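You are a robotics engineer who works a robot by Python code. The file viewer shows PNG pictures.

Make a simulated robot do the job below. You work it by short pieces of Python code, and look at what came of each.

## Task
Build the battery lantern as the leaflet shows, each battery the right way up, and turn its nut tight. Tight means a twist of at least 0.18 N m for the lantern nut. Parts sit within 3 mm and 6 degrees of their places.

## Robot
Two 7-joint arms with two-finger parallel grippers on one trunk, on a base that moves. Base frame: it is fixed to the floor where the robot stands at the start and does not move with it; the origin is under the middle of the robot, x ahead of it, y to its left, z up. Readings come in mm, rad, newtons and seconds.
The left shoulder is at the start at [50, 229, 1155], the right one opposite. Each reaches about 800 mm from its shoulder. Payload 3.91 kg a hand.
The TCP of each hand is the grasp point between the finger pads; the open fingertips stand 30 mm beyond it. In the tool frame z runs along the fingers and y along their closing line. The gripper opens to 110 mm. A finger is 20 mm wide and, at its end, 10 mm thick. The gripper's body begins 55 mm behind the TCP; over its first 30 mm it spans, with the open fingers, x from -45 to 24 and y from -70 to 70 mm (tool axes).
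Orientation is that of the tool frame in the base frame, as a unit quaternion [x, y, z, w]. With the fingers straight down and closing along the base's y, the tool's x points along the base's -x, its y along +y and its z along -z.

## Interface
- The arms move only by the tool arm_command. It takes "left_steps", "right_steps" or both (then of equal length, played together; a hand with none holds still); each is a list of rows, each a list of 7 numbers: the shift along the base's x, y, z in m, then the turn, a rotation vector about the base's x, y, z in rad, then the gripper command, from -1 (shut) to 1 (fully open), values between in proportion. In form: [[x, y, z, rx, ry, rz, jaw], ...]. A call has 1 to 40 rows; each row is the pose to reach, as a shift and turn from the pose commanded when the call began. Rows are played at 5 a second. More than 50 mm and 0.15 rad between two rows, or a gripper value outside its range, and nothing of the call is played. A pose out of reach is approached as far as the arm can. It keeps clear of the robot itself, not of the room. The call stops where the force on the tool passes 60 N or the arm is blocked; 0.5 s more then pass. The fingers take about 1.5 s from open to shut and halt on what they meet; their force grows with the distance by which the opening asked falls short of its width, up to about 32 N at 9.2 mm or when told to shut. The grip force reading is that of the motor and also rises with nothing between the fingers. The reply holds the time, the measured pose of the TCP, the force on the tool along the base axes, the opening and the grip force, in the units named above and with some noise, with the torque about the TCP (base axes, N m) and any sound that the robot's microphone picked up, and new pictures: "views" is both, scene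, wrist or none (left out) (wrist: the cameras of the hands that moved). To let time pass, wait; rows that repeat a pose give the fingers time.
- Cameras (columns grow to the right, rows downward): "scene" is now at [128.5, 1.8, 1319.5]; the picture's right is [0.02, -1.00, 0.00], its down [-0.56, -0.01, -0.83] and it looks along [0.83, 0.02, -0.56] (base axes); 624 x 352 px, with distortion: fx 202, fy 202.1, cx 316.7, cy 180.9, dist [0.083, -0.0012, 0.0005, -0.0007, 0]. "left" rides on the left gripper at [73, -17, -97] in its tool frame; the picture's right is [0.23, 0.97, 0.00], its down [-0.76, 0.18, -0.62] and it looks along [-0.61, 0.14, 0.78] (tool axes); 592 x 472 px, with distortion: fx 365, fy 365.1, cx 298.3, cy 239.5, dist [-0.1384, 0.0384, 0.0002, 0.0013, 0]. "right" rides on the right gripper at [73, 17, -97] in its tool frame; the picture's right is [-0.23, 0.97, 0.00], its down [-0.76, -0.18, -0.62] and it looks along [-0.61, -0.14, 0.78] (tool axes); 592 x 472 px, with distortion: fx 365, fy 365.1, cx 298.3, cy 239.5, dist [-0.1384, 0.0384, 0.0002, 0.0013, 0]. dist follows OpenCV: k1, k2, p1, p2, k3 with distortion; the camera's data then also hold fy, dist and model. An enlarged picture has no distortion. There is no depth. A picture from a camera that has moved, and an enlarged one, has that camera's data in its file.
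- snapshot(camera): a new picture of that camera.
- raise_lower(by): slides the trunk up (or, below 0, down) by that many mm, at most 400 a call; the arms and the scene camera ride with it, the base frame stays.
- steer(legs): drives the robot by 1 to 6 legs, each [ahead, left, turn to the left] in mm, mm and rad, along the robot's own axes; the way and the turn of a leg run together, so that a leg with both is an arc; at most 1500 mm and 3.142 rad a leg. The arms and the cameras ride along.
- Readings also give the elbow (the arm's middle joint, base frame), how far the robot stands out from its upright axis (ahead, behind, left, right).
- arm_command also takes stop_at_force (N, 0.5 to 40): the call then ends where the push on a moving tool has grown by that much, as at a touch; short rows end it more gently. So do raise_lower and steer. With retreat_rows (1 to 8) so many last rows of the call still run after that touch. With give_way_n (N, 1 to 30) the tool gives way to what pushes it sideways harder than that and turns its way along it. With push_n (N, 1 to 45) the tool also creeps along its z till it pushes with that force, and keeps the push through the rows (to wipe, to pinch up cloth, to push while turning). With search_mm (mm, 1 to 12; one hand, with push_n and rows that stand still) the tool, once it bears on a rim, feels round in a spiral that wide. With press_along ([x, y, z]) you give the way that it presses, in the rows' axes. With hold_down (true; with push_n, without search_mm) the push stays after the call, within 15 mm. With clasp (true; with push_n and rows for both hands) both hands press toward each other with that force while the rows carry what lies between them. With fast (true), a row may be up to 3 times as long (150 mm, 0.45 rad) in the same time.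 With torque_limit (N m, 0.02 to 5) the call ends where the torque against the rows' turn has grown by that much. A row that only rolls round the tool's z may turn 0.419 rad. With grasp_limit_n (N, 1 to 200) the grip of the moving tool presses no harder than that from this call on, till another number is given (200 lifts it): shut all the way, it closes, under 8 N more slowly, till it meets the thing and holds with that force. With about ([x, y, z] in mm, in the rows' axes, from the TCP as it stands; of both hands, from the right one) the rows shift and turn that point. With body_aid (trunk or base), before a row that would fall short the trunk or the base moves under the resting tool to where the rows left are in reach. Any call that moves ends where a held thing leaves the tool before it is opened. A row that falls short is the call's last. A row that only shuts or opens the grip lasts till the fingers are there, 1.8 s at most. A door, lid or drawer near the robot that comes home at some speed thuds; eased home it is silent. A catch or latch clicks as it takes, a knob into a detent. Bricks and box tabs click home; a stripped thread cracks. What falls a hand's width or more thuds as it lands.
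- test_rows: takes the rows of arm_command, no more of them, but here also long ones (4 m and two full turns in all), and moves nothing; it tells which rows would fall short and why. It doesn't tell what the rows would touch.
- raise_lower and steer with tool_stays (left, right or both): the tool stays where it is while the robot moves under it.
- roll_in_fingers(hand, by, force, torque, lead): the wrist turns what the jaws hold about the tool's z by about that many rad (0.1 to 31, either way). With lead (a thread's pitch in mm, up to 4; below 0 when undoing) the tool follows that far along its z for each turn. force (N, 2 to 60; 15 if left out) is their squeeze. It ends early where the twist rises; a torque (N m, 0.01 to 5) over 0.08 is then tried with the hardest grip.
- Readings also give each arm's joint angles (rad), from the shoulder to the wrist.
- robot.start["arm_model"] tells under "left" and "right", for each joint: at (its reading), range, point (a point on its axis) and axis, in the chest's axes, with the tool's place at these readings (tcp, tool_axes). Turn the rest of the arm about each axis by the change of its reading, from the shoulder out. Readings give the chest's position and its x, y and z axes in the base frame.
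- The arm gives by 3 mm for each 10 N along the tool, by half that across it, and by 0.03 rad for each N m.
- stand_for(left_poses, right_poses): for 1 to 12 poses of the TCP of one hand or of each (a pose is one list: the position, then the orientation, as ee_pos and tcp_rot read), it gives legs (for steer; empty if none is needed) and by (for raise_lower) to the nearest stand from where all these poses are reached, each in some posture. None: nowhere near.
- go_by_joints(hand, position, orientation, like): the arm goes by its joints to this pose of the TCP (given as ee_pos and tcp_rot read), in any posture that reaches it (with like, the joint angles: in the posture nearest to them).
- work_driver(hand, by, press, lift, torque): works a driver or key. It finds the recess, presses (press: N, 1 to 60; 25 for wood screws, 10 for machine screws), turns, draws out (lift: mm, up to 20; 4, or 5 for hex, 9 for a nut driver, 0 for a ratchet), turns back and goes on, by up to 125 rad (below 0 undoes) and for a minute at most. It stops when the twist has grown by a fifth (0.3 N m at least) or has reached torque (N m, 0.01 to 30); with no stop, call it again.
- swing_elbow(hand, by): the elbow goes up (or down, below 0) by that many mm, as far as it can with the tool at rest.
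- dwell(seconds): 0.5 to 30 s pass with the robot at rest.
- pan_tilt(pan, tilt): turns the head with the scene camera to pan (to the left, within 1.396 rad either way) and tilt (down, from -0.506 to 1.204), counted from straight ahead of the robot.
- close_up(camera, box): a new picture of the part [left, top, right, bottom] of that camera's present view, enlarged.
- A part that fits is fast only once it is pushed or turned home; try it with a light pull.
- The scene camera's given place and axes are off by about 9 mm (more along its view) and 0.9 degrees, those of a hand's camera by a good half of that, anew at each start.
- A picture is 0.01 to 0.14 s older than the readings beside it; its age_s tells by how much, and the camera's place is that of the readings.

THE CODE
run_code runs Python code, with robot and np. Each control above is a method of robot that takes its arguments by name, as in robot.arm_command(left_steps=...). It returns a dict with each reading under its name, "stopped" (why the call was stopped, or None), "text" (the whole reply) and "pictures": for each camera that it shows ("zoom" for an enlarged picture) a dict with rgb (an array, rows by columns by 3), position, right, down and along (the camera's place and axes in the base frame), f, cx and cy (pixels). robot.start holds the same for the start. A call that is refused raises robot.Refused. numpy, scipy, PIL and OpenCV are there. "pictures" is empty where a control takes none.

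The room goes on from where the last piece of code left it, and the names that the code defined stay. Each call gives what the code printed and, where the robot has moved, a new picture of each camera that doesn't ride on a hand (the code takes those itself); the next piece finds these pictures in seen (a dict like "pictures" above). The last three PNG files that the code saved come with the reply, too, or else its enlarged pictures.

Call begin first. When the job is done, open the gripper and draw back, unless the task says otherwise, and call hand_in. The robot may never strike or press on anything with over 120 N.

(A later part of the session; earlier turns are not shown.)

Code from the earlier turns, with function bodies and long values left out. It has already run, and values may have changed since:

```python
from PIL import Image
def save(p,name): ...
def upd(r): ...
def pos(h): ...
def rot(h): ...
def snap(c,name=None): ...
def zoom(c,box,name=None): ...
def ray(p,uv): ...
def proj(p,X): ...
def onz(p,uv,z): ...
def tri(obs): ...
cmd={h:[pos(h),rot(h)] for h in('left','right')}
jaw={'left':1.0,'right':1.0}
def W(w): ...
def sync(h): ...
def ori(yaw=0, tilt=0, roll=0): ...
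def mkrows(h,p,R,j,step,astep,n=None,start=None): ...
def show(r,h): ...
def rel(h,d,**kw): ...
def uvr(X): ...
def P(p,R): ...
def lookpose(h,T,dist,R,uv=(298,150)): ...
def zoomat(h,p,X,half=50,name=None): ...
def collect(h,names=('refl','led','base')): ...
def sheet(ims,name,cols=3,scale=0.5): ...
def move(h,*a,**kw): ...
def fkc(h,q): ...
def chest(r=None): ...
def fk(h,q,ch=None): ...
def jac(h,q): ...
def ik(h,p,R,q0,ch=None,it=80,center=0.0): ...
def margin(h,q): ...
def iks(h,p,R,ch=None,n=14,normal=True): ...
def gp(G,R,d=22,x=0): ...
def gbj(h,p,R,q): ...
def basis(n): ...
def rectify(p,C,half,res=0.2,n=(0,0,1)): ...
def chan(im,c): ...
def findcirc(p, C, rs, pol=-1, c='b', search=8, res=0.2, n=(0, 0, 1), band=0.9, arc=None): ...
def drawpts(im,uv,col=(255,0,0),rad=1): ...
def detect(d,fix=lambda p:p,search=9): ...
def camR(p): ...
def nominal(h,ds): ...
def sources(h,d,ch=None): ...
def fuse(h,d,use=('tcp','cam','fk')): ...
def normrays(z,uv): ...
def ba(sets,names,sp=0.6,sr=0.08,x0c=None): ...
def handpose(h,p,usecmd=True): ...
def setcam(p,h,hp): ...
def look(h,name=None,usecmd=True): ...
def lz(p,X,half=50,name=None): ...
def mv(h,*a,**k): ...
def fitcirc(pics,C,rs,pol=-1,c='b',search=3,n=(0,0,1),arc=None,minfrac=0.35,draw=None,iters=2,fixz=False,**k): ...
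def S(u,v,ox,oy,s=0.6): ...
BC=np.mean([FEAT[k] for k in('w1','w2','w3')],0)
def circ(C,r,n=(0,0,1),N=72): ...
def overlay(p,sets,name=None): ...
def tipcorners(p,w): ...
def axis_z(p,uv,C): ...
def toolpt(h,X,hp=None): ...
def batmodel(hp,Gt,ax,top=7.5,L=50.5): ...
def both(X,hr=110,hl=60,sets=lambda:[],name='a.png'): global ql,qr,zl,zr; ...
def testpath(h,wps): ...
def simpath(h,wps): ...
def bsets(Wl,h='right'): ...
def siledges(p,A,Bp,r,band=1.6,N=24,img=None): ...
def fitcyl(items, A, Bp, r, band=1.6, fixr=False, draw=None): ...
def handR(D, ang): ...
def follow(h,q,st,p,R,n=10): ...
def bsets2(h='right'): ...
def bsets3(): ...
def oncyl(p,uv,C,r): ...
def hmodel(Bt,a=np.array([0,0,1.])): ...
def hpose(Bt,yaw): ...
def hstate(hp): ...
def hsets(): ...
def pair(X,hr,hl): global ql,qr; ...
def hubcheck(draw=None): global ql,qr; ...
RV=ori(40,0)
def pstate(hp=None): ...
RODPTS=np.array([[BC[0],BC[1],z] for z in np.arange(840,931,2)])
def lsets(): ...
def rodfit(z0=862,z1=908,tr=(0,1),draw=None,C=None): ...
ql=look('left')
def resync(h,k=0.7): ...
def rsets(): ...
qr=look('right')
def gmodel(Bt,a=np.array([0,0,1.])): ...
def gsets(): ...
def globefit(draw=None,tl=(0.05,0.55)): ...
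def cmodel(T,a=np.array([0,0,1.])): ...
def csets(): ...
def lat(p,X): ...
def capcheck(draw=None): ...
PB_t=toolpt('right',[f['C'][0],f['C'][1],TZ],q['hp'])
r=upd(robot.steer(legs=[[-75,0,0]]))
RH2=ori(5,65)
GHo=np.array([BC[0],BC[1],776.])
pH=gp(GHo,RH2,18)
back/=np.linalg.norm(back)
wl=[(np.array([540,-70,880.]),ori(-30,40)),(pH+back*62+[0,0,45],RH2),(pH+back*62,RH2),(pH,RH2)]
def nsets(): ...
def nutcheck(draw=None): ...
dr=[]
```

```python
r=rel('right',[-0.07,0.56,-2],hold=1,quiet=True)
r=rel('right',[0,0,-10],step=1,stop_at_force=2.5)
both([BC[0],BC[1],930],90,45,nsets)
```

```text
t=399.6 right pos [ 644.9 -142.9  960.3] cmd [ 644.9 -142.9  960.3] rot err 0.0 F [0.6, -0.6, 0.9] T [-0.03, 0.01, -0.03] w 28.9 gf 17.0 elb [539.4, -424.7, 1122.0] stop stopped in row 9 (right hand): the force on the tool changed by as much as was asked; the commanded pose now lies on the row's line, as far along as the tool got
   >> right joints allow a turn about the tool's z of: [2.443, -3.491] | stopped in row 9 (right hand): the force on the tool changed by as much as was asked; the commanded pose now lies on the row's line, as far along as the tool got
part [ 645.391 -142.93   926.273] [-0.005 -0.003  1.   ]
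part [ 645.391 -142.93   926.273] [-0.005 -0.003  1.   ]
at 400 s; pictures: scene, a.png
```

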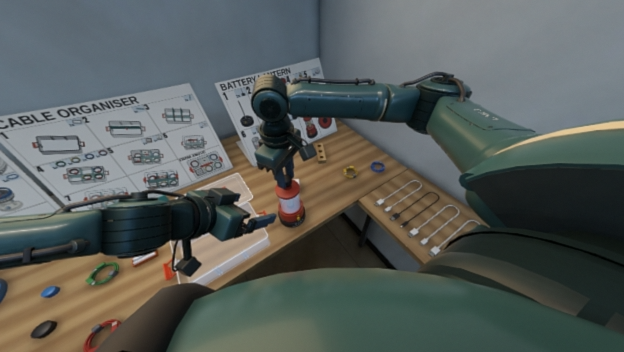

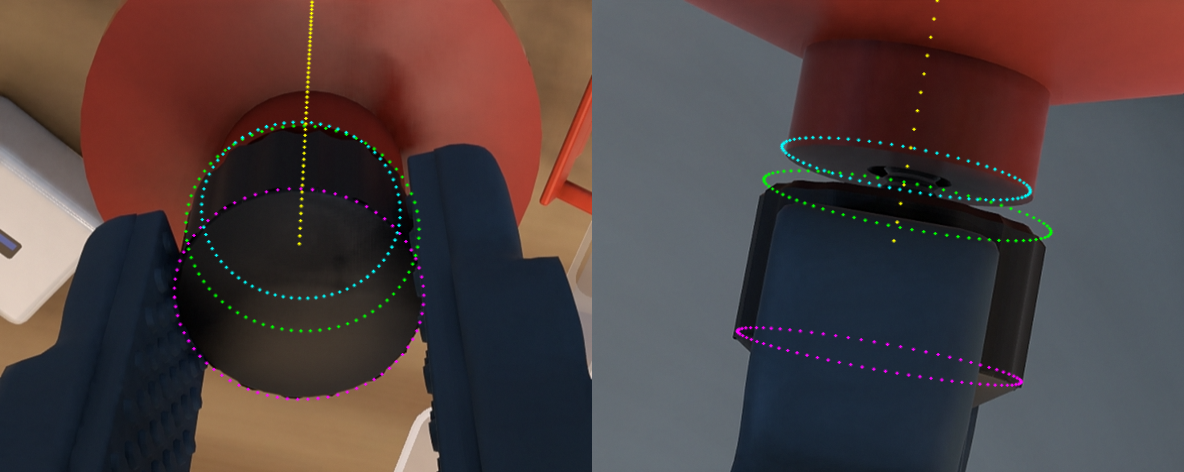

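```python
def turn(h,ang,per=0.2,dz=0,**kw):
    # ang>0: clockwise seen from above
    n=int(np.ceil(abs(ang)/per)); rows=[[0,0,dz*i/n/1000,0,0,-ang*i/n,jaw[h]] for i in range(1,n+1)]
    r=upd(robot.arm_command(**{h+'_steps':rows},views='none',**kw)); sync(h); show(r,h); resync(h,1); return r
def gap(name=None):
    global ql
    ql=look('left'); z=lz(ql,[BC[0],BC[1],928],35,name); return z
g0=gap()
r=turn('right',-2.0,push_n=3)
g1=gap()
r=turn('right',2.2,push_n=3,torque_limit=0.1)
g2=gap()
sheet([g['rgb'] for g in(g0,g1,g2)],'a.png',3,0.75)
```

```text
t=402.1 right pos [ 644.7 -142.9  958.1] cmd [ 644.7 -142.9  958.1] rot err 0.0 F [-0.5, 0.0, 0.6] T [-0.01, 0.07, -0.04] w 29.0 gf 17.2 elb [540.7, -423.7, 1132.1] stop None
   >> right joints allow a turn about the tool's z of: [4.538, -1.571]
resync right [ 0.741 -0.269  0.072] [-0.033 -0.103 -0.042]
t=404.8 right pos [ 645.1 -142.7  957.6] cmd [ 645.1 -142.7  957.6] rot err 0.0 F [-0.4, -0.4, 3.4] T [0.02, 0.03, 0.01] w 29.0 gf 16.9 elb [536.8, -419.2, 1100.8] stop None
   >> right joints allow a turn about the tool's z of: [2.269, -3.665]
resync right [ 0.075 -0.31   0.445] [ 0.001 -0.049  0.064]
at 405 s; pictures: scene, a.png
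```

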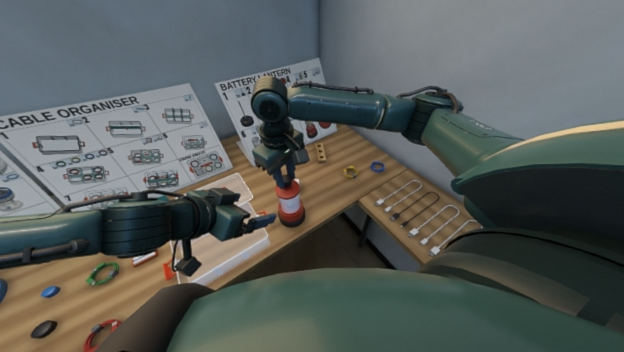

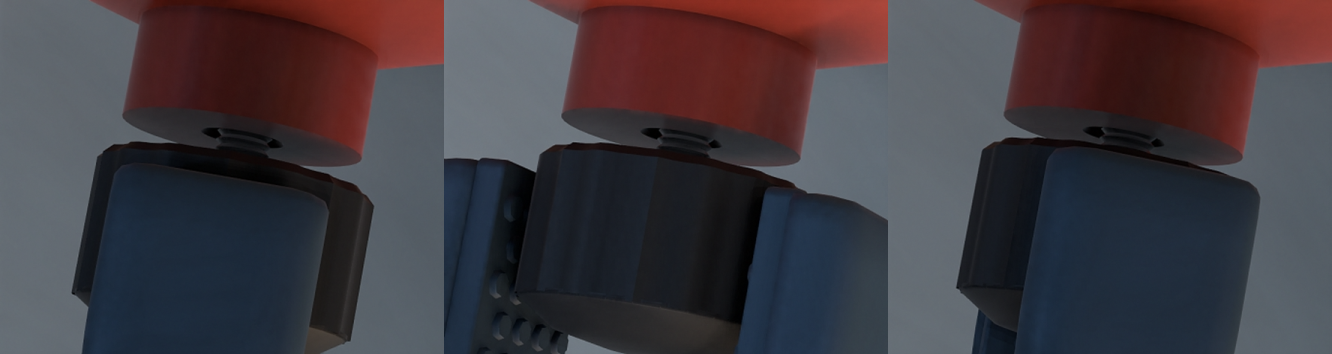

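```python
r=turn('right',1.9,push_n=2,torque_limit=0.1)
g3=gap()
r=move('right',w=42,hold=2,quiet=True)
mv('right',cmd['right'][0]+[0,0,30],step=10)
mv('right',[BC[0],BC[1],990],RV); resync('right',0.5)
g4=gap()
qr=look('right'); zr=lz(qr,[BC[0],BC[1],860],110)
kp=BC[:2]+np.outer(np.arange(34,42),[np.cos(np.radians(195.4)),np.sin(np.radians(195.4))])
sheet([g3['rgb'],g4['rgb'],overlay(zr,[np.c_[kp,np.full(8,803)],circ([BC[0],BC[1],823.5],37),circ([BC[0],BC[1],942],14.7)])],'a.png',3,0.8)
```

```text
t=407.3 right pos [ 645.  -144.3  959.4] cmd [ 645.  -144.3  959.4] rot err 0.0 F [0.1, 0.6, 3.6] T [-0.02, 0.03, 0.03] w 29.0 gf 17.3 elb [528.5, -404.6, 1066.0] stop None
   >> right joints allow a turn about the tool's z of: [0.349, -5.585]
resync right [ 0.116  0.528 -0.939] [ 0.015 -0.052 -0.071]
right at [ 644.  -143.3  987.7] cmd [ 645.116 -143.772  988.461] F [0.6, -0.1, -0.3] w 41.6 elbow v -507 q [ 1.17  0.64 -1.09  1.85  1.32 -1.87  2.66]
right at [ 644.4 -141.6  988.2] cmd [ 644.813 -143.552  990.   ] F [0.0, 0.3, 0.5] w 41.6 elbow v -518 q [ 1.3   0.68 -1.26  1.86  1.41 -1.76  0.58]
resync right [-0.29  0.39 -1.79] [0.082 0.028 0.066]
at 413 s; pictures: scene, a.png
```

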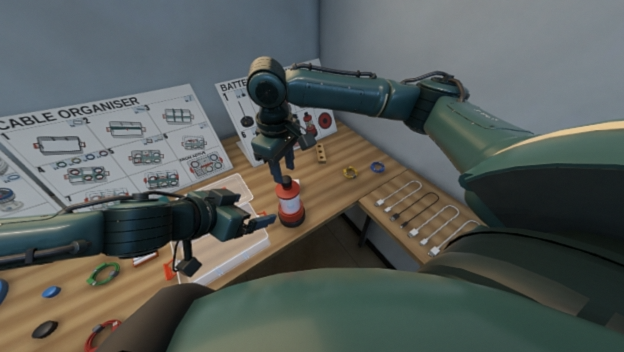

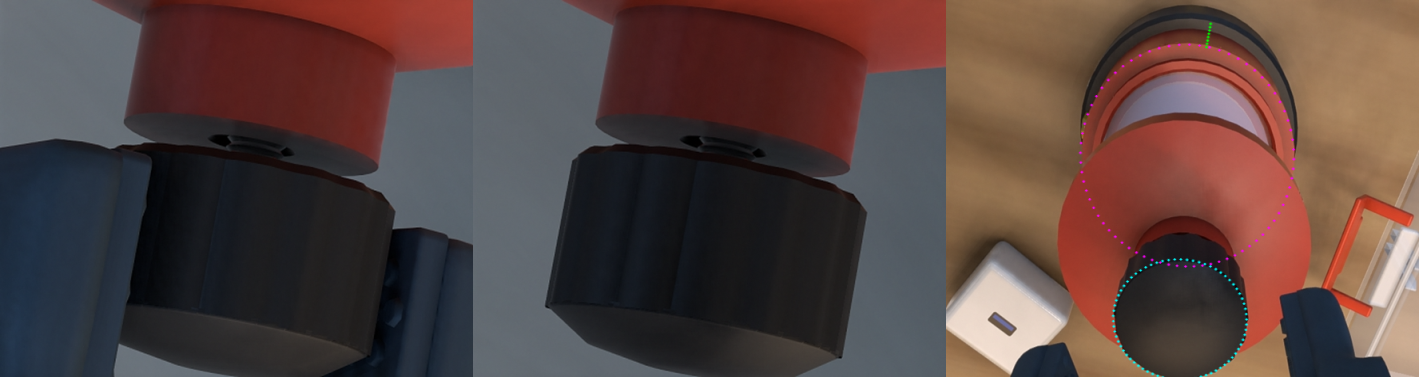

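```python
ps=snap('scene'); zoomat('scene',ps,[BC[0],BC[1],830],45,'b.png')
mv('left',[570,-50,860],ori(-50,35)); ql=look('left'); zl=lz(ql,[BC[0],BC[1],800],110)
mv('right',[680,-220,900],ori(110,25)); qr=look('right'); zr=lz(qr,[BC[0],BC[1],800],110)
sheet([overlay(z,[circ([BC[0],BC[1],789.8],41)]) for z in(zr,zl)],'a.png',2,1)
```

```text
left at [572.  -53.5 858.3] cmd [570. -50. 860.] F [-1.0, 0.7, 0.6] w 100.0 elbow v 186 q [ 1.56  0.27 -2.17  1.96  0.62 -0.66  1.2 ]
right at [ 679.8 -219.2  900.4] cmd [ 680. -220.  900.] F [0.2, 0.1, 0.6] w 41.6 elbow v -576 q [ 1.05  0.94 -1.2   1.61  1.68 -1.35 -1.2 ]
at 417 s; pictures: scene, b.png, a.png
```

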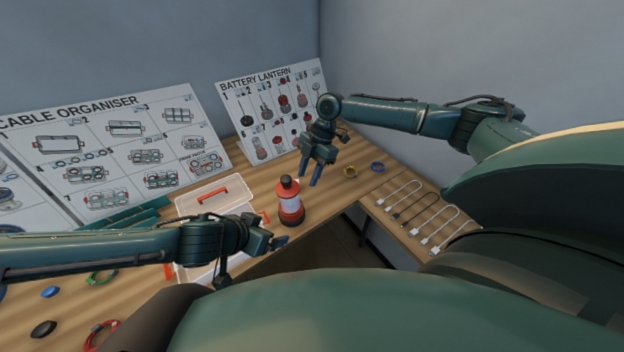

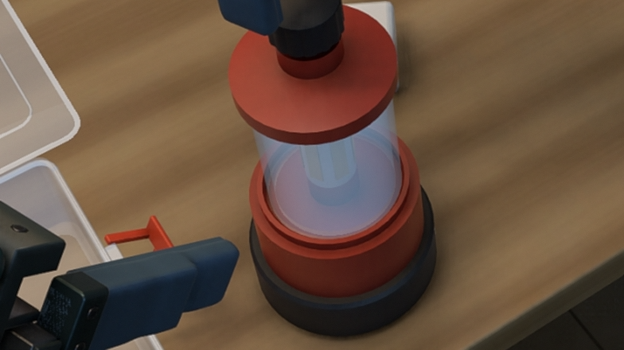

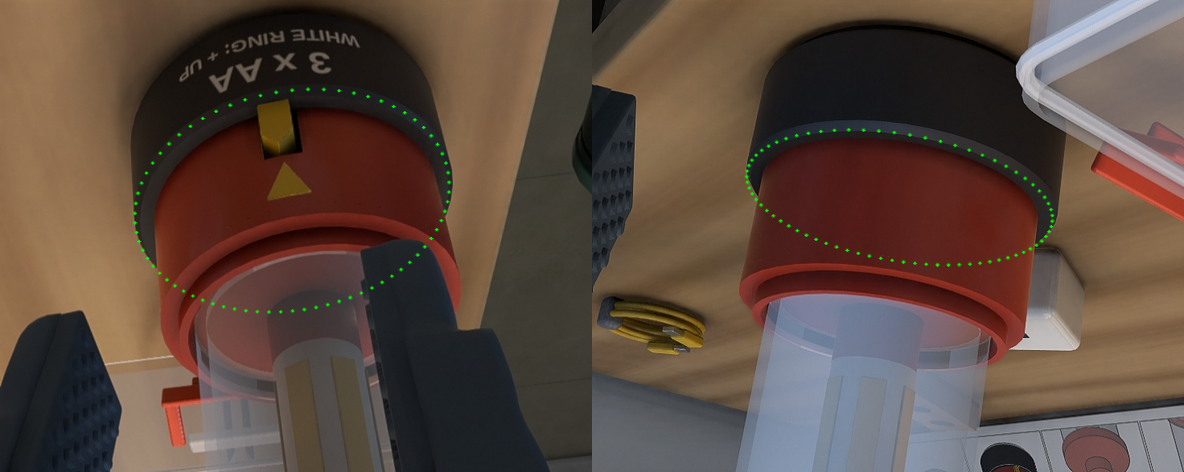

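```python
print('key az',oncyl(zr,(289,162),BC,37)[1]%360)
mv('right',[700,-220,990],ori(80,10)); mv('right',[BC[0],BC[1],995],RV)
mv('left',*wl[0],w=100); resync('left',0.5)
mv('left',*wl[1],step=20,stop_at_force=8)
mv('left',*wl[2],step=12,stop_at_force=6); resync('left',0.5)
ql=look('left'); qr=look('right')
sheet([overlay(ql,[circ([BC[0],BC[1],788],42),circ([BC[0],BC[1],762],42)]),qr['rgb']],'a.png',2,1)
zoomat('scene',ps,[BC[0]-50,BC[1],800],60,'b.png');
```

```text
key az 283.93342296341007
right at [ 697.8 -219.9  990.1] cmd [ 700. -220.  990.] F [1.0, 0.2, -0.3] w 41.6 elbow v -570 q [ 1.27  0.91 -1.2   1.74  1.49 -1.58 -0.45]
right at [ 645.8 -142.6  993.9] cmd [ 644.813 -143.552  995.   ] F [0.9, 0.0, -1.1] w 41.6 elbow v -517 q [ 1.34  0.68 -1.28  1.86  1.44 -1.76  0.59]
left at [541.9 -73.  880. ] cmd [540. -70. 880.] F [-1.0, 0.1, 0.2] w 100.0 elbow v 167 q [ 1.41  0.21 -2.02  2.09  0.43 -1.16  1.59]
resync left [ 1.869 -2.018 -0.82 ] [-0.08   0.195  0.274]
left at [ 566.8 -151.5  828.9] cmd [ 566.797 -150.377  828.607] F [0.2, -0.1, 0.3] w 100.0 elbow v 21 q [ 0.96 -0.26 -2.05  1.48 -0.06 -1.73  2.  ]
left at [ 567.  -150.7  783.2] cmd [ 566.797 -150.377  783.607] F [0.9, -0.2, -0.5] w 100.0 elbow v 26 q [ 0.8  -0.24 -2.02  1.32 -0.23 -1.62  1.96]
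resync left [-0.042 -0.358 -0.728] [-0.098 -0.117 -0.046]
at 429 s; pictures: scene, a.png, b.png
```

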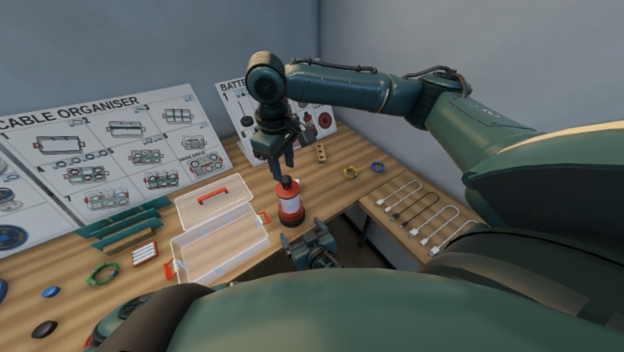

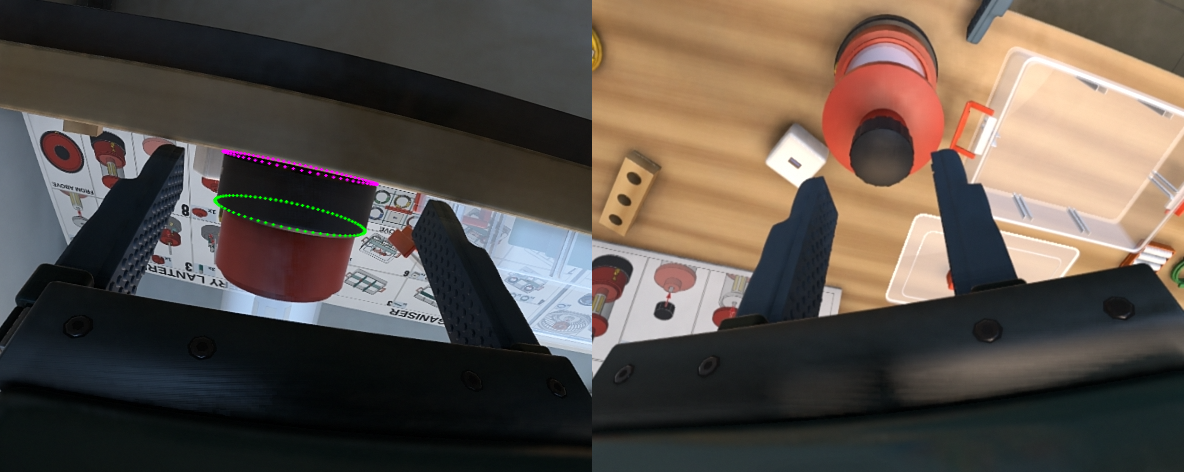

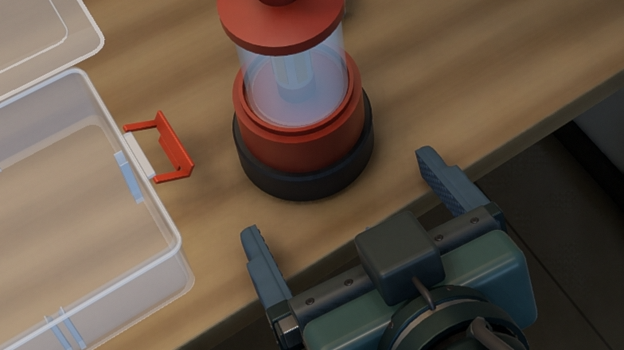

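```python
mv('left',cmd['left'][0]+[0,0,2.5])
r=mv('left',pH+[0,0,2.5],RH2,step=8,stop_at_force=5)
zoomat('scene',ps,[BC[0]-30,BC[1],800],50,'b.png')
ql=look('left'); 
A_,B_,_=fitcyl([(lz(ql,[BC[0],BC[1],800],170),0.1,0.9)],[BC[0],BC[1],795],[BC[0],BC[1],820],37,band=2.5); print('housing in left tool',toolpt('left',(A_+B_)/2,ql['hp']))
overlay(ql,[circ([BC[0],BC[1],788],42),circ([BC[0],BC[1],762],42)],'a.png');
```

```text
left at [ 568.3 -150.2  785.4] cmd [ 566.776 -150.556  785.743] F [-0.4, 0.7, -0.6] w 100.0 elbow v 32 q [ 0.8  -0.24 -2.02  1.33 -0.23 -1.63  1.96]
left at [ 630.1 -146.8  787.5] cmd [ 628.561 -144.973  786.107] F [-0.4, 0.0, -0.1] w 100.0 elbow v 28 q [ 0.86 -0.24 -1.96  1.19 -0.18 -1.46  1.94]
  cyl [ 642.04 -143.53  795.  ] [ 642.26 -143.45  820.  ] r 36.12 rms 0.04 dir [0.009 0.004 1.   ]
housing in left tool [-24.35    0.917   3.077]
at 432 s; pictures: scene, b.png, a.png
```

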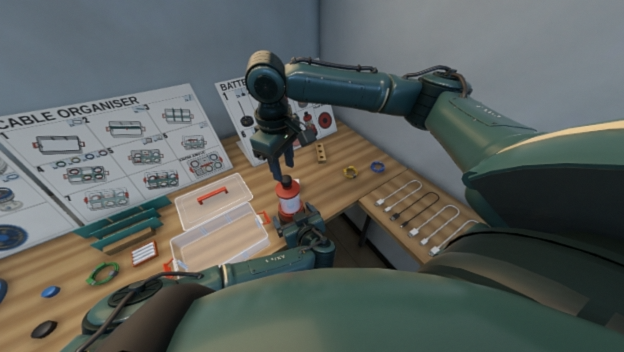

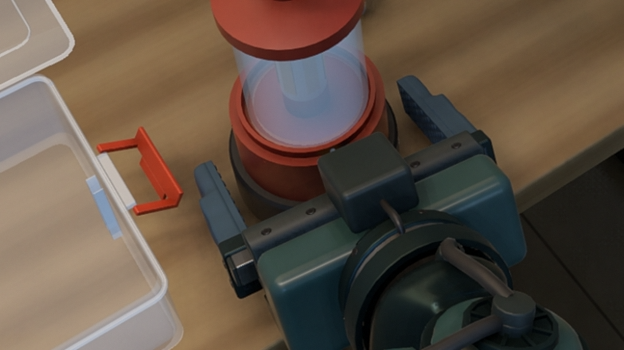

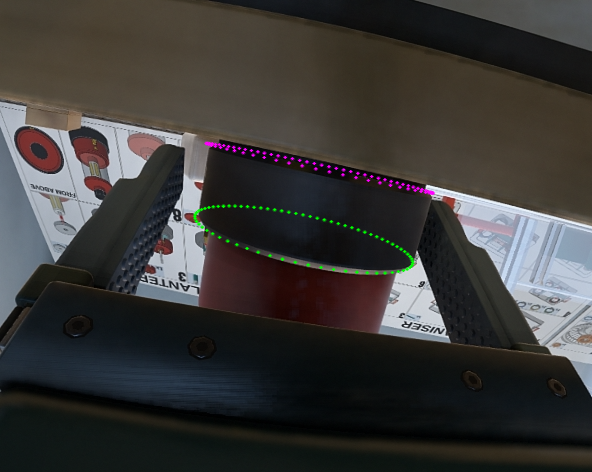

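```python
rel('left',RH2.apply([0,1.1,0]),hold=1,quiet=True)
r=move('left',w=0,hold=2,grasp_limit_n=200)
r=upd(robot.dwell(seconds=0.8)); show(r,'left')
pics=[]
for yaw in(40,125):
    mv('right',[BC[0],BC[1],985],ori(yaw,0)); resync('right',0.3); qr=look('right'); pics.append(lz(qr,[BC[0],BC[1],935],80))
    f=findcirc(pics[-1],[BC[0],BC[1],942],[14.3,14.6,14.9],0,'l',search=3,band=0.6); print(f['C'],f['r'],'tool',toolpt('right',f['C'],qr['hp']))
dr=[]; NC,_=fitcirc(pics,[BC[0],BC[1],942],[14.3,14.6,14.9],0,'l',search=3,draw=dr,band=0.6); sheet(dr,'a.png',2,1)
```

```text
t=434.4 left pos [ 629.8 -143.8  786.6] cmd [ 628.465 -143.878  786.107] rot err 0.23 F [0.0, 1.0, 0.2] T [-0.02, 0.0, 0.01] w 82.2 gf 32.1 elb [436.9, 115.6, 987.4] stop None
   >> left joints allow a turn about the tool's z of: [5.236, -1.396]
t=435.2 left pos [ 629.8 -143.8  786.6] cmd [ 628.465 -143.878  786.107] rot err 0.23 F [0.2, -0.4, -0.2] T [-0.01, 0.0, 0.01] w 82.2 gf 31.4 elb [436.9, 115.6, 987.4] stop None
right at [ 646.3 -142.6  985. ] cmd [ 644.813 -143.552  985.   ] F [-0.6, 0.4, -0.1] w 41.6 elbow v -520 q [ 1.32  0.68 -1.29  1.85  1.41 -1.74  0.58]
resync right [0.864 0.851 0.144] [ 0.021 -0.122  0.167]
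[ 645.11 -143.12  942.  ] 14.837175220215572 tool [ 0.572  0.109 43.118]
right at [ 645.  -144.1  984.6] cmd [ 644.813 -143.552  985.   ] F [0.3, -0.1, -1.2] w 41.6 elbow v -521 q [ 1.36  0.7  -1.35  1.85  1.45 -1.7  -0.9 ]
resync right [ 0.095  0.037 -0.337] [-0.017  0.172  0.078]
[ 644.577 -143.267  942.   ] 14.851004750541106 tool [-0.325 -0.001 42.723]
  C [ 644.73 -143.37  942.67] r 14.74 rms 0.17 views [[0.0, 0.1], [-0.0, -0.2]]
at 439 s; pictures: scene, a.png
```

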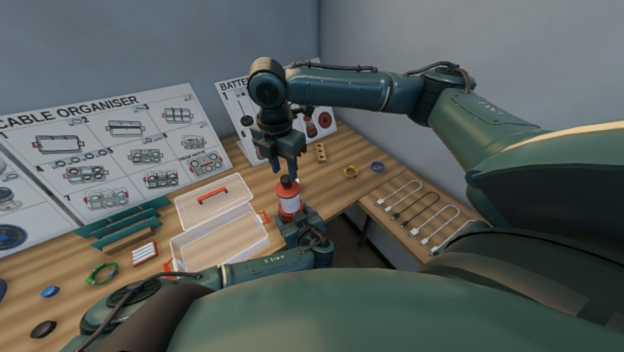

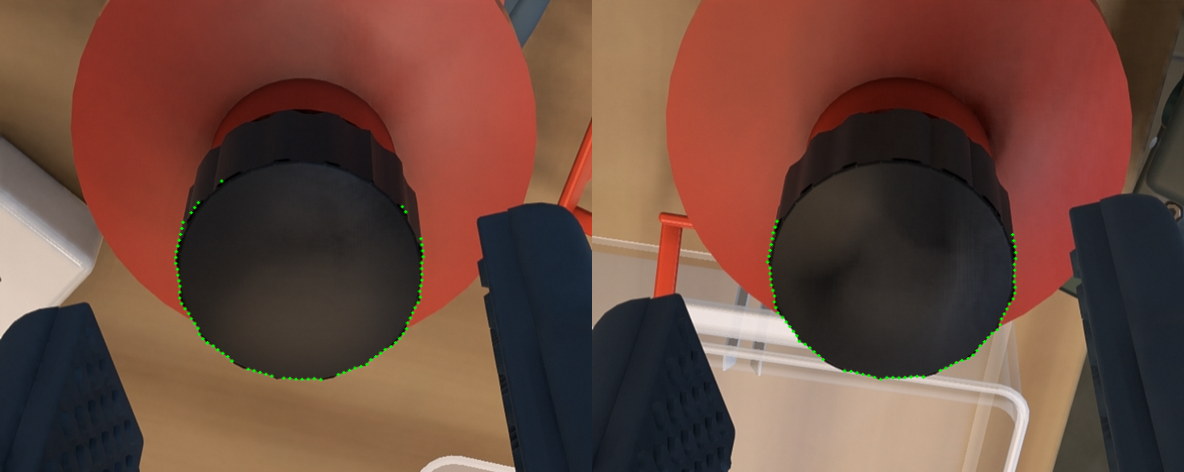

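```python
def nutz(name=None):
    global qr
    qr=look('right',usecmd=False); z=lz(qr,[BC[0],BC[1],932],80,name); return z
r=mv('right',[NC[0],NC[1],960.8],ori(100,0),w=40,step=6,stop_at_force=4)
s0=zoomat('scene',ps,[BC[0],BC[1],925],26)
r=upd(robot.roll_in_fingers(hand='right',by=12,force=15,torque=0.06,lead=1.0)); sync('right'); jaw['right']=W(r['right_grip_width']); show(r,'right'); print(r['left_ft_torque'],r['left_wrist_force'])
s1=zoomat('scene',ps,[BC[0],BC[1],925],26)
Image.fromarray(np.hstack([s0['rgb'],s1['rgb']])).save('b.png'); nutz('a.png');
```

```text
right at [ 644.4 -143.1  961. ] cmd [ 644.728 -143.368  960.8  ] F [0.3, -0.3, -0.2] w 39.6 elbow v -518 q [ 1.3   0.69 -1.34  1.85  1.39 -1.68 -0.47]
t=481.4 right pos [ 644.9 -143.8  958.7] cmd [ 644.9 -143.8  958.7] rot err 0.0 F [-0.3, 0.7, -0.3] T [0.02, 0.02, -0.02] w 44.7 gf 0.0 elb [518.2, -384.3, 1027.7] stop None
   >> fingers rolled: 12.008 | strokes: 5
[0.01, 0.01, -0.02] [-0.3, 0.4, 0.8]
at 481 s; pictures: scene, b.png, a.png
```

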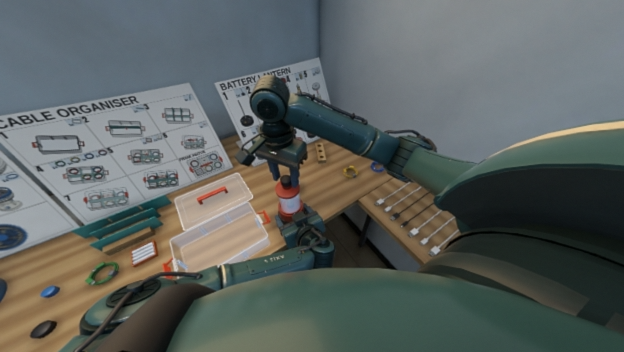

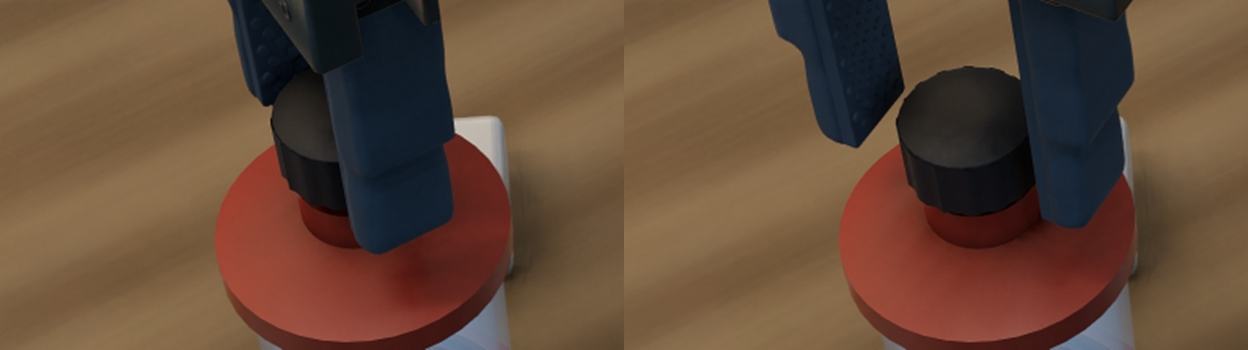

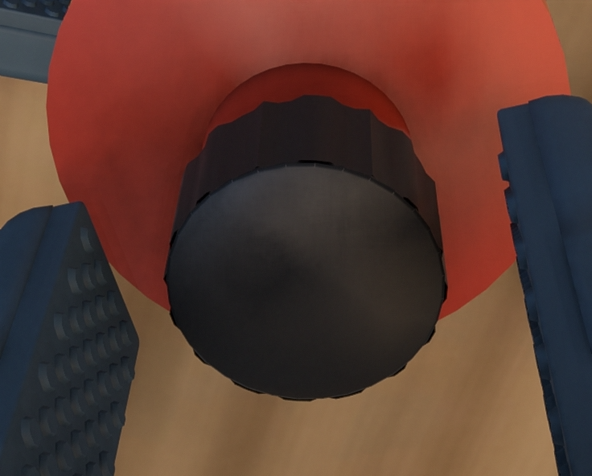

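```python
print(r['text'][-400:])
r=upd(robot.roll_in_fingers(hand='right',by=16,force=15,torque=0.06,lead=1.0)); sync('right'); jaw['right']=W(r['right_grip_width']); show(r,'right'); print(r['left_ft_torque'],r['left_wrist_force'],r['right_joint angles'])
s2=zoomat('scene',ps,[BC[0],BC[1],925],26)
Image.fromarray(np.hstack([s1['rgb'],s2['rgb']])).save('b.png'); nutz('a.png');
```

```text
es: [0.915, 0.524, -0.84, 1.85, 1.075, -2.023, 1.993]
right_elbow: [518.2, -384.3, 1027.7]
trunk travel left (down, up): [-405.0, 98.0]
robot x, y, heading: [189.0, -59.5, 0.154]
stands out: [500.0, 295.0, 295.0, 442.0]
chest position: [187.1, -60.9, 1185.8]
chest axes: [[0.9881, 0.1538, 0.0], [-0.1538, 0.9881, 0.0], [0.0, 0.0, 1.0]]
head pan, tilt: [-0.55, 0.852]
fingers rolled: 12.008
strokes: 5
t=534.7 right pos [ 644.8 -142.2  956.8] cmd [ 644.8 -142.2  956.8] rot err 0.0 F [0.1, 0.1, 0.0] T [0.02, 0.03, -0.02] w 44.7 gf 0.0 elb [533.3, -416.2, 1076.7] stop the twist at the wrist rose to the torque asked for
   >> fingers rolled: 10.018 | strokes: 6 | stopped: the twist at the wrist rose to the torque asked for
[0.0, -0.01, 0.03] [-0.8, 0.3, -0.1] [1.115, 0.646, -1.121, 1.861, 1.25, -1.813, -0.291]
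at 535 s; pictures: scene, b.png, a.png
```

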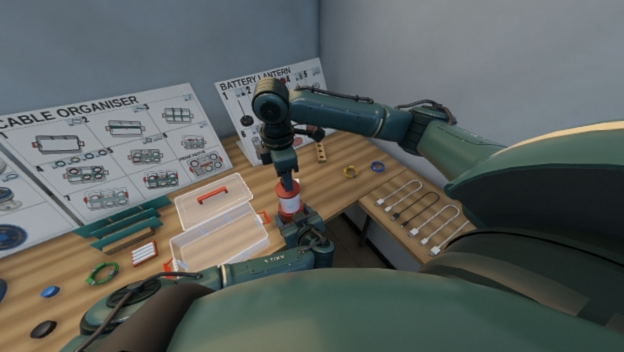

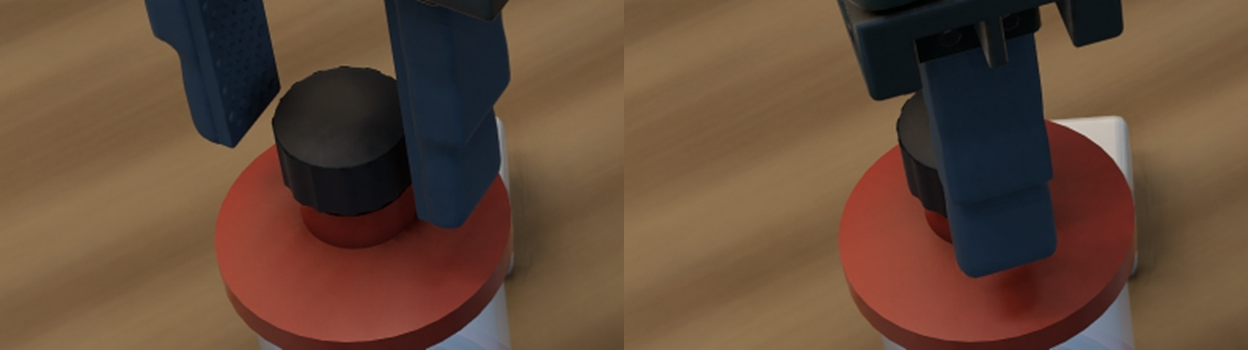

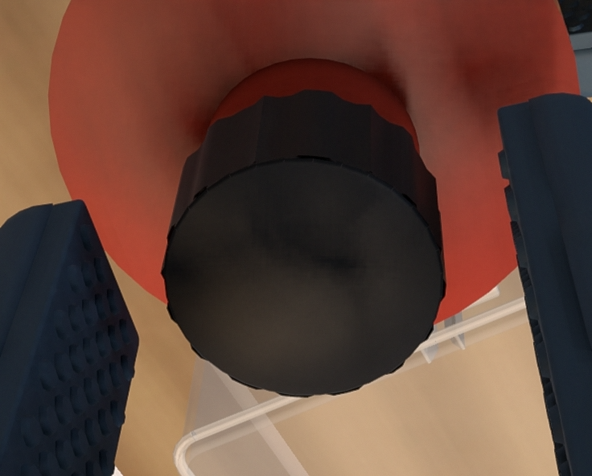

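```python
def tq(n=4):
    T=[]
    for i in range(n):
        r=upd(robot.dwell(seconds=0.5))
        Fl=np.array(r['left_wrist_force']); arm=(pos('left')-[NC[0],NC[1],pos('left')[2]])/1000
        T.append([r['right_ft_torque'][2],r['left_ft_torque'][2]+np.cross(arm,Fl)[2],*r['right_wrist_force']])
    return np.mean(T,0)
resync('right',1)
base=tq(6); print('baseline',base)
r=move('right',w=0,hold=2,grasp_limit_n=200)
print('gripped',tq(3))
tot=0
for i in range(14):
    r=upd(robot.arm_command(right_steps=[[0,0,0,0,0,-0.02,-1],[0,0,0,0,0,-0.04,-1],[0,0,0,0,0,-0.04,-1]],views='none',torque_limit=0.15)); tot+=0.04
    t0=r['right_ft_torque'][2]; t=tq(3); yaw=np.degrees(np.arctan2(*(-rot('right').apply([1,0,0]))[1::-1]))
    print(round(tot,2),'yaw %.1f'%yaw,t0,t,r['stopped'],[l for l in r['text'].split('\n') if 'sound' in l or 'heard' in l])
    if max(abs(t[0]),abs(t0))>0.24 or r['stopped']: break
sync('right')
```

```text
resync right [-0.394 -0.491  0.368] [ 0.04   0.02  -0.091]
baseline [ 0.002  0.003  0.45  -0.517 -0.2  ]
t=538.9 right pos [ 644.8 -142.2  956.8] cmd [ 644.406 -142.691  957.168] rot err 0.18 F [-0.5, 0.8, -1.0] T [-0.01, -0.02, -0.03] w 28.0 gf 32.5 elb [533.3, -416.2, 1076.7] stop None
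   >> right joints allow a turn about the tool's z of: [3.316, -2.618]
gripped [-0.013  0.     0.2   -0.533 -0.167]
0.04 yaw 85.9 0.06 [ 0.037 -0.083  0.333 -0.367 -0.033] None []
0.08 yaw 83.8 0.11 [ 0.033 -0.072  0.033 -0.267 -0.167] None []
0.12 yaw 81.1 0.05 [ 0.043 -0.024  0.667 -0.167  0.1  ] None []
0.16 yaw 79.1 0.1 [ 0.027 -0.066  0.1    0.1   -0.333] None []
0.2 yaw 76.9 0.09 [ 0.067 -0.063  0.     0.433 -0.567] None []
0.24 yaw 74.5 0.11 [ 0.093 -0.08   0.6    0.167 -0.067] None []
0.28 yaw 72.4 0.09 [ 0.103 -0.091  0.667  0.967 -0.567] None []
0.32 yaw 70.0 0.14 [ 0.08  -0.088  0.567  0.2   -0.433] None []
0.36 yaw 67.9 0.12 [ 0.043 -0.105 -0.133  0.7   -0.1  ] None []
0.4 yaw 65.4 0.12 [ 0.083 -0.117  0.033  0.133 -0.1  ] None []
0.44 yaw 63.2 0.1 [ 0.057 -0.095  0.     0.333 -0.133] None []
0.48 yaw 60.8 0.16 [ 0.06  -0.108  0.1    1.433  0.167] None []
0.52 yaw 58.6 0.16 [ 0.057 -0.074 -0.233  0.2    0.3  ] None []
0.56 yaw 56.3 0.16 [ 0.097 -0.09   0.967  0.233  0.067] None []
at 576 s; pictures: scene
```

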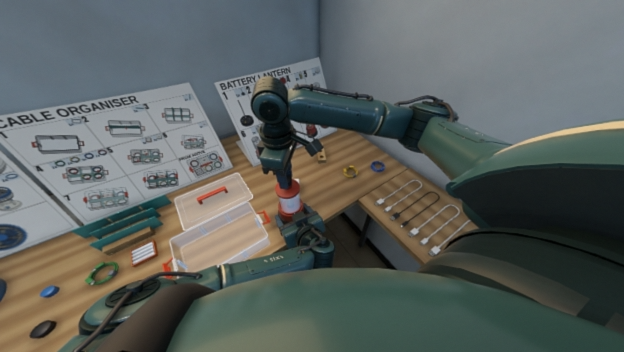

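```python
def state():
    global qr
    qr=look('right',usecmd=False); a=lz(qr,[BC[0],BC[1],932],80); b=lz(qr,[BC[0],BC[1],790],75); return a,b
a0,b0=state(); print(tq(3))
n=30; rows=[[0,0,-0.00016*0.03*i,0,0,-0.03*i,-1] for i in range(1,n+1)]
r=upd(robot.arm_command(right_steps=rows,views='none',torque_limit=0.2)); sync('right'); show(r,'right'); print(r['left_ft_torque'],'yaw',np.degrees(np.arctan2(*(-rot('right').apply([1,0,0]))[1::-1])))
a1,b1=state(); print(tq(3))
sheet([x['rgb'] for x in(a0,a1,b0,b1)],'a.png',2,0.9)
```

```text
[ 0.047 -0.125  0.4    0.733 -0.433]
t=582.8 right pos [ 644.7 -142.   956.8] cmd [ 644.7 -142.   956.8] rot err 0.0 F [1.1, 0.6, 0.3] T [0.05, 0.05, -0.16] w 28.0 gf 31.5 elb [534.9, -415.5, 1088.6] stop stopped in row 20 (right hand): the torque grew by the amount asked; the commanded pose is now the measured one
   >> right joints allow a turn about the tool's z of: [2.269, -3.84] | stopped in row 20 (right hand): the torque grew by the amount asked; the commanded pose is now the measured one
[0.02, 0.01, 0.19] yaw 25.18400002306064
[-0.123  0.101  1.067 -0.1    0.267]
at 584 s; pictures: scene, a.png
```

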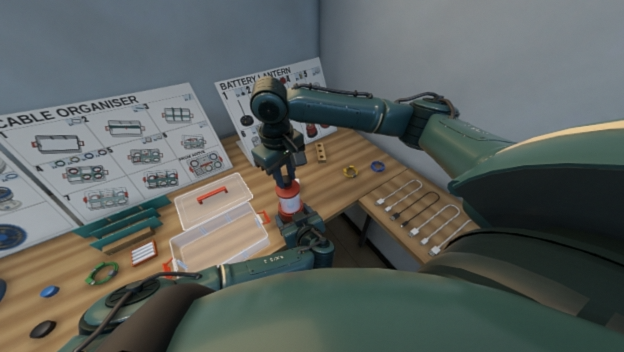

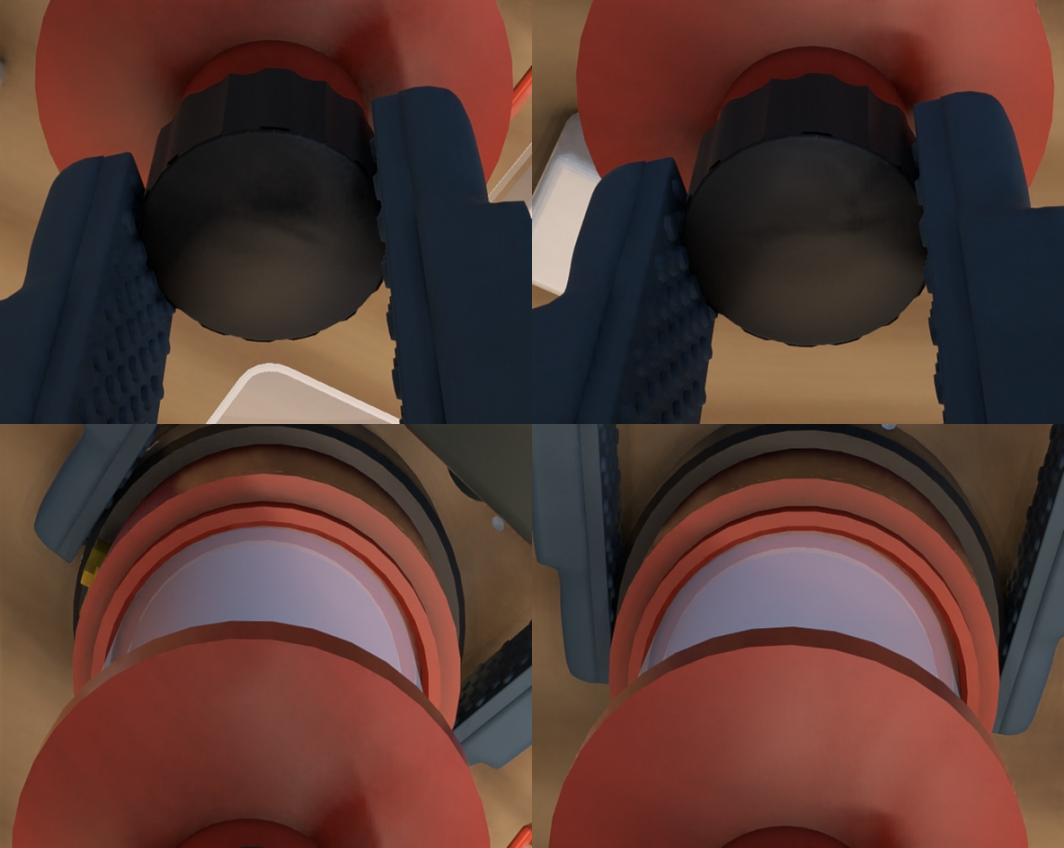

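```python
for i in range(8):
    r=upd(robot.arm_command(right_steps=[[0,0,0,0,0,-0.0125,-1],[0,0,0,0,0,-0.025,-1]],views='none'))
    yaw=np.degrees(np.arctan2(*(-rot('right').apply([1,0,0]))[1::-1]))
    print('yaw %.1f'%yaw,'right',r['right_ft_torque'][2],'left',r['left_ft_torque'][2],r['stopped'],r['text'].split('\n')[-1])
    if i>=3 and r['right_ft_torque'][2]>=0.27: break
sync('right')
a2,b2=state(); sheet([a1['rgb'],a2['rgb']],'a.png',2,0.9)
```

```text
yaw 24.8 right 0.2 left -0.16 None head pan, tilt: [-0.55, 0.852]
yaw 23.5 right 0.22 left -0.22 None head pan, tilt: [-0.55, 0.852]
yaw 22.0 right 0.24 left -0.22 None head pan, tilt: [-0.55, 0.852]
yaw 20.4 right 0.22 left -0.22 None head pan, tilt: [-0.55, 0.852]
yaw 19.0 right 0.28 left -0.26 None head pan, tilt: [-0.55, 0.852]
at 587 s; pictures: scene, a.png
```

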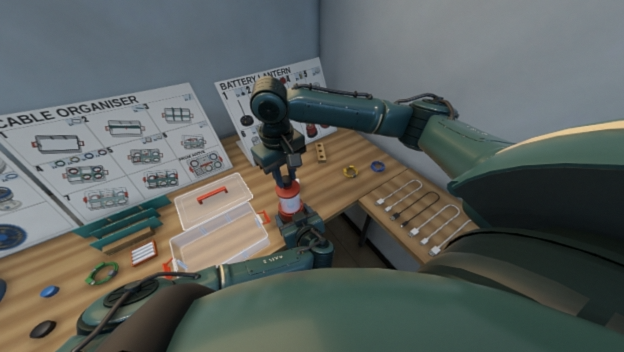

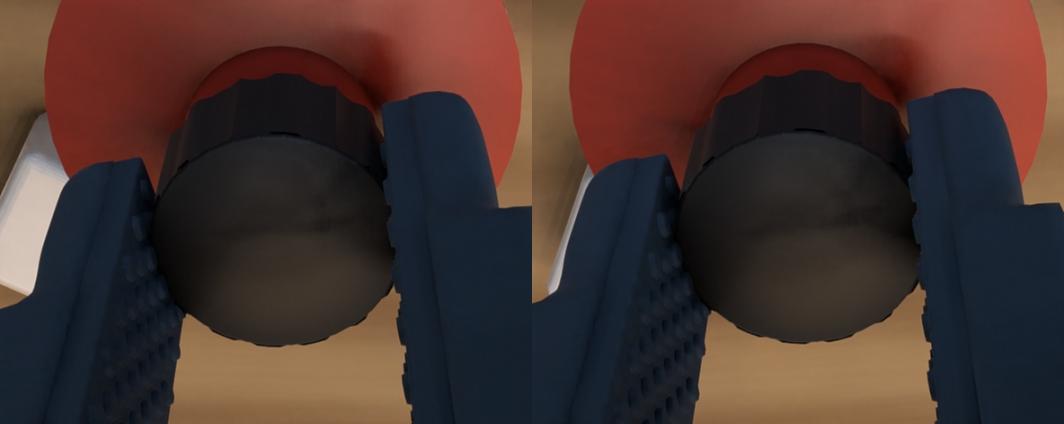

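```python
r=move('left',w=100,hold=2,quiet=True)
mv('left',cmd['left'][0]+back*62,step=12,stop_at_force=6)
mv('left',cmd['left'][0]+[0,0,45],step=15,stop_at_force=8)
mv('left',[555,-100,850],ori(-22,38))
print(tq(2))
n=20; rows=[[0,0,0,0,0,-np.radians(80)*i/n,-1] for i in range(1,n+1)]
r=upd(robot.arm_command(right_steps=rows,views='none',torque_limit=0.2)); sync('right'); show(r,'right')
ql=look('left'); zl=lz(ql,[BC[0],BC[1],800],100)
kp=[BC[0]+37*np.cos(np.radians(195.4)),BC[1]+37*np.sin(np.radians(195.4))]
overlay(zl,[circ([BC[0],BC[1],789.8],41),np.array([[*kp,z] for z in np.arange(790,823,2)])],'a.png');
```

```text
left at [ 568.5 -149.2  785.5] cmd [ 566.701 -149.281  786.107] F [0.6, -0.5, 0.4] w 100.1 elbow v 31 q [ 0.8  -0.23 -2.01  1.35 -0.23 -1.63  1.95]
left at [ 566.7 -151.4  830.5] cmd [ 566.701 -149.281  831.107] F [0.2, -0.3, -0.3] w 100.1 elbow v 40 q [ 0.87 -0.21 -1.95  1.5  -0.19 -1.72  1.88]
left at [ 554.5 -103.   850.2] cmd [ 555. -100.  850.] F [-0.3, 0.0, -0.3] w 100.1 elbow v 146 q [ 1.11  0.15 -1.81  1.92  0.38 -1.32  1.44]
[ 0.03 -0.01 -0.05  0.4   0.55]
t=602.5 right pos [ 644.3 -142.1  956.7] cmd [ 644.3 -142.1  956.7] rot err 0.0 F [0.0, 0.5, 0.6] T [0.0, -0.06, 0.06] w 28.0 gf 31.8 elb [539.6, -415.2, 1093.0] stop None
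   >> right joints allow a turn about the tool's z of: [0.698, -5.236]
at 602 s; pictures: scene, a.png
```

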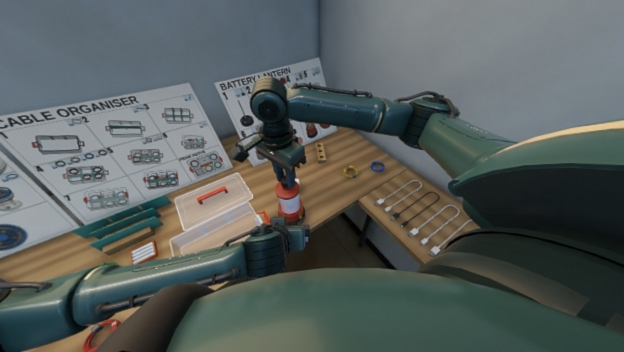

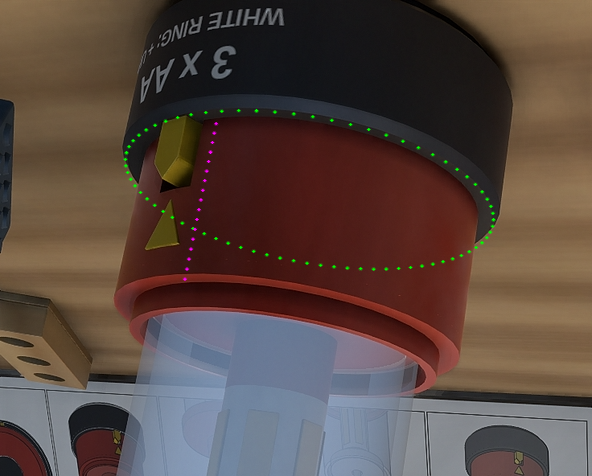

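```python
az=oncyl(zl,(171,200),BC,37.3)[1]%360; print(az)
ang=np.radians(np.clip(az-195.4,0,15)); rows=[[0,0,0,0,0,-ang*i/4,-1] for i in range(1,5)]
r=upd(robot.arm_command(right_steps=rows,views='none',torque_limit=0.2)); sync('right'); show(r,'right')
r=move('right',w=60,hold=3,quiet=True)
mv('right',cmd['right'][0]+[0,0,50],step=15)
mv('right',[690,-300,1010],ori(20,10),w=110)
ql=look('left'); v1=lz(ql,[BC[0],BC[1],805],110)
mv('left',[575,-40,925],ori(-52,48)); ql=look('left'); v2=lz(ql,[BC[0],BC[1],920],60); v3=lz(ql,[BC[0],BC[1],865],150)
mv('right',[690,-260,870],ori(105,42)); qr=look('right'); v4=lz(qr,[BC[0],BC[1],830],150)
sheet([np.ascontiguousarray(v['rgb'][::-1,::-1]) for v in(v1,v2,v3,v4)],'a.png',2,1)
```

```text
206.96357627176783
t=603.5 right pos [ 644.3 -142.6  956.7] cmd [ 644.3 -142.6  956.7] rot err 0.0 F [-1.2, 0.0, -0.3] T [-0.06, -0.07, 0.04] w 28.0 gf 32.1 elb [535.3, -417.7, 1086.7] stop None
   >> right joints allow a turn about the tool's z of: [0.524, -5.585]
right at [ 643.7 -143.1 1007.6] cmd [ 644.3 -142.6 1006.7] F [-0.1, -0.6, 0.9] w 60.2 elbow v -517 q [ 1.35  0.67 -1.24  1.85  1.46 -1.81  2.57]
right at [ 688.8 -299.7 1010.5] cmd [ 690. -300. 1010.] F [0.1, 0.3, 0.4] w 109.7 elbow v -608 q [ 1.32  1.14 -1.23  1.9   1.42 -1.56  0.54]
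left at [574.5 -41.9 925.7] cmd [575. -40. 925.] F [-0.2, -0.4, 0.6] w 100.1 elbow v 266 q [ 1.4   0.55 -1.88  2.12  0.55 -0.68  0.96]
right at [ 690.  -260.5  869.1] cmd [ 690. -260.  870.] F [-1.0, -0.5, 0.2] w 109.7 elbow v -588 q [ 0.94  1.01 -1.19  1.4   2.04 -1.25 -1.53]
at 614 s; pictures: scene, a.png
```

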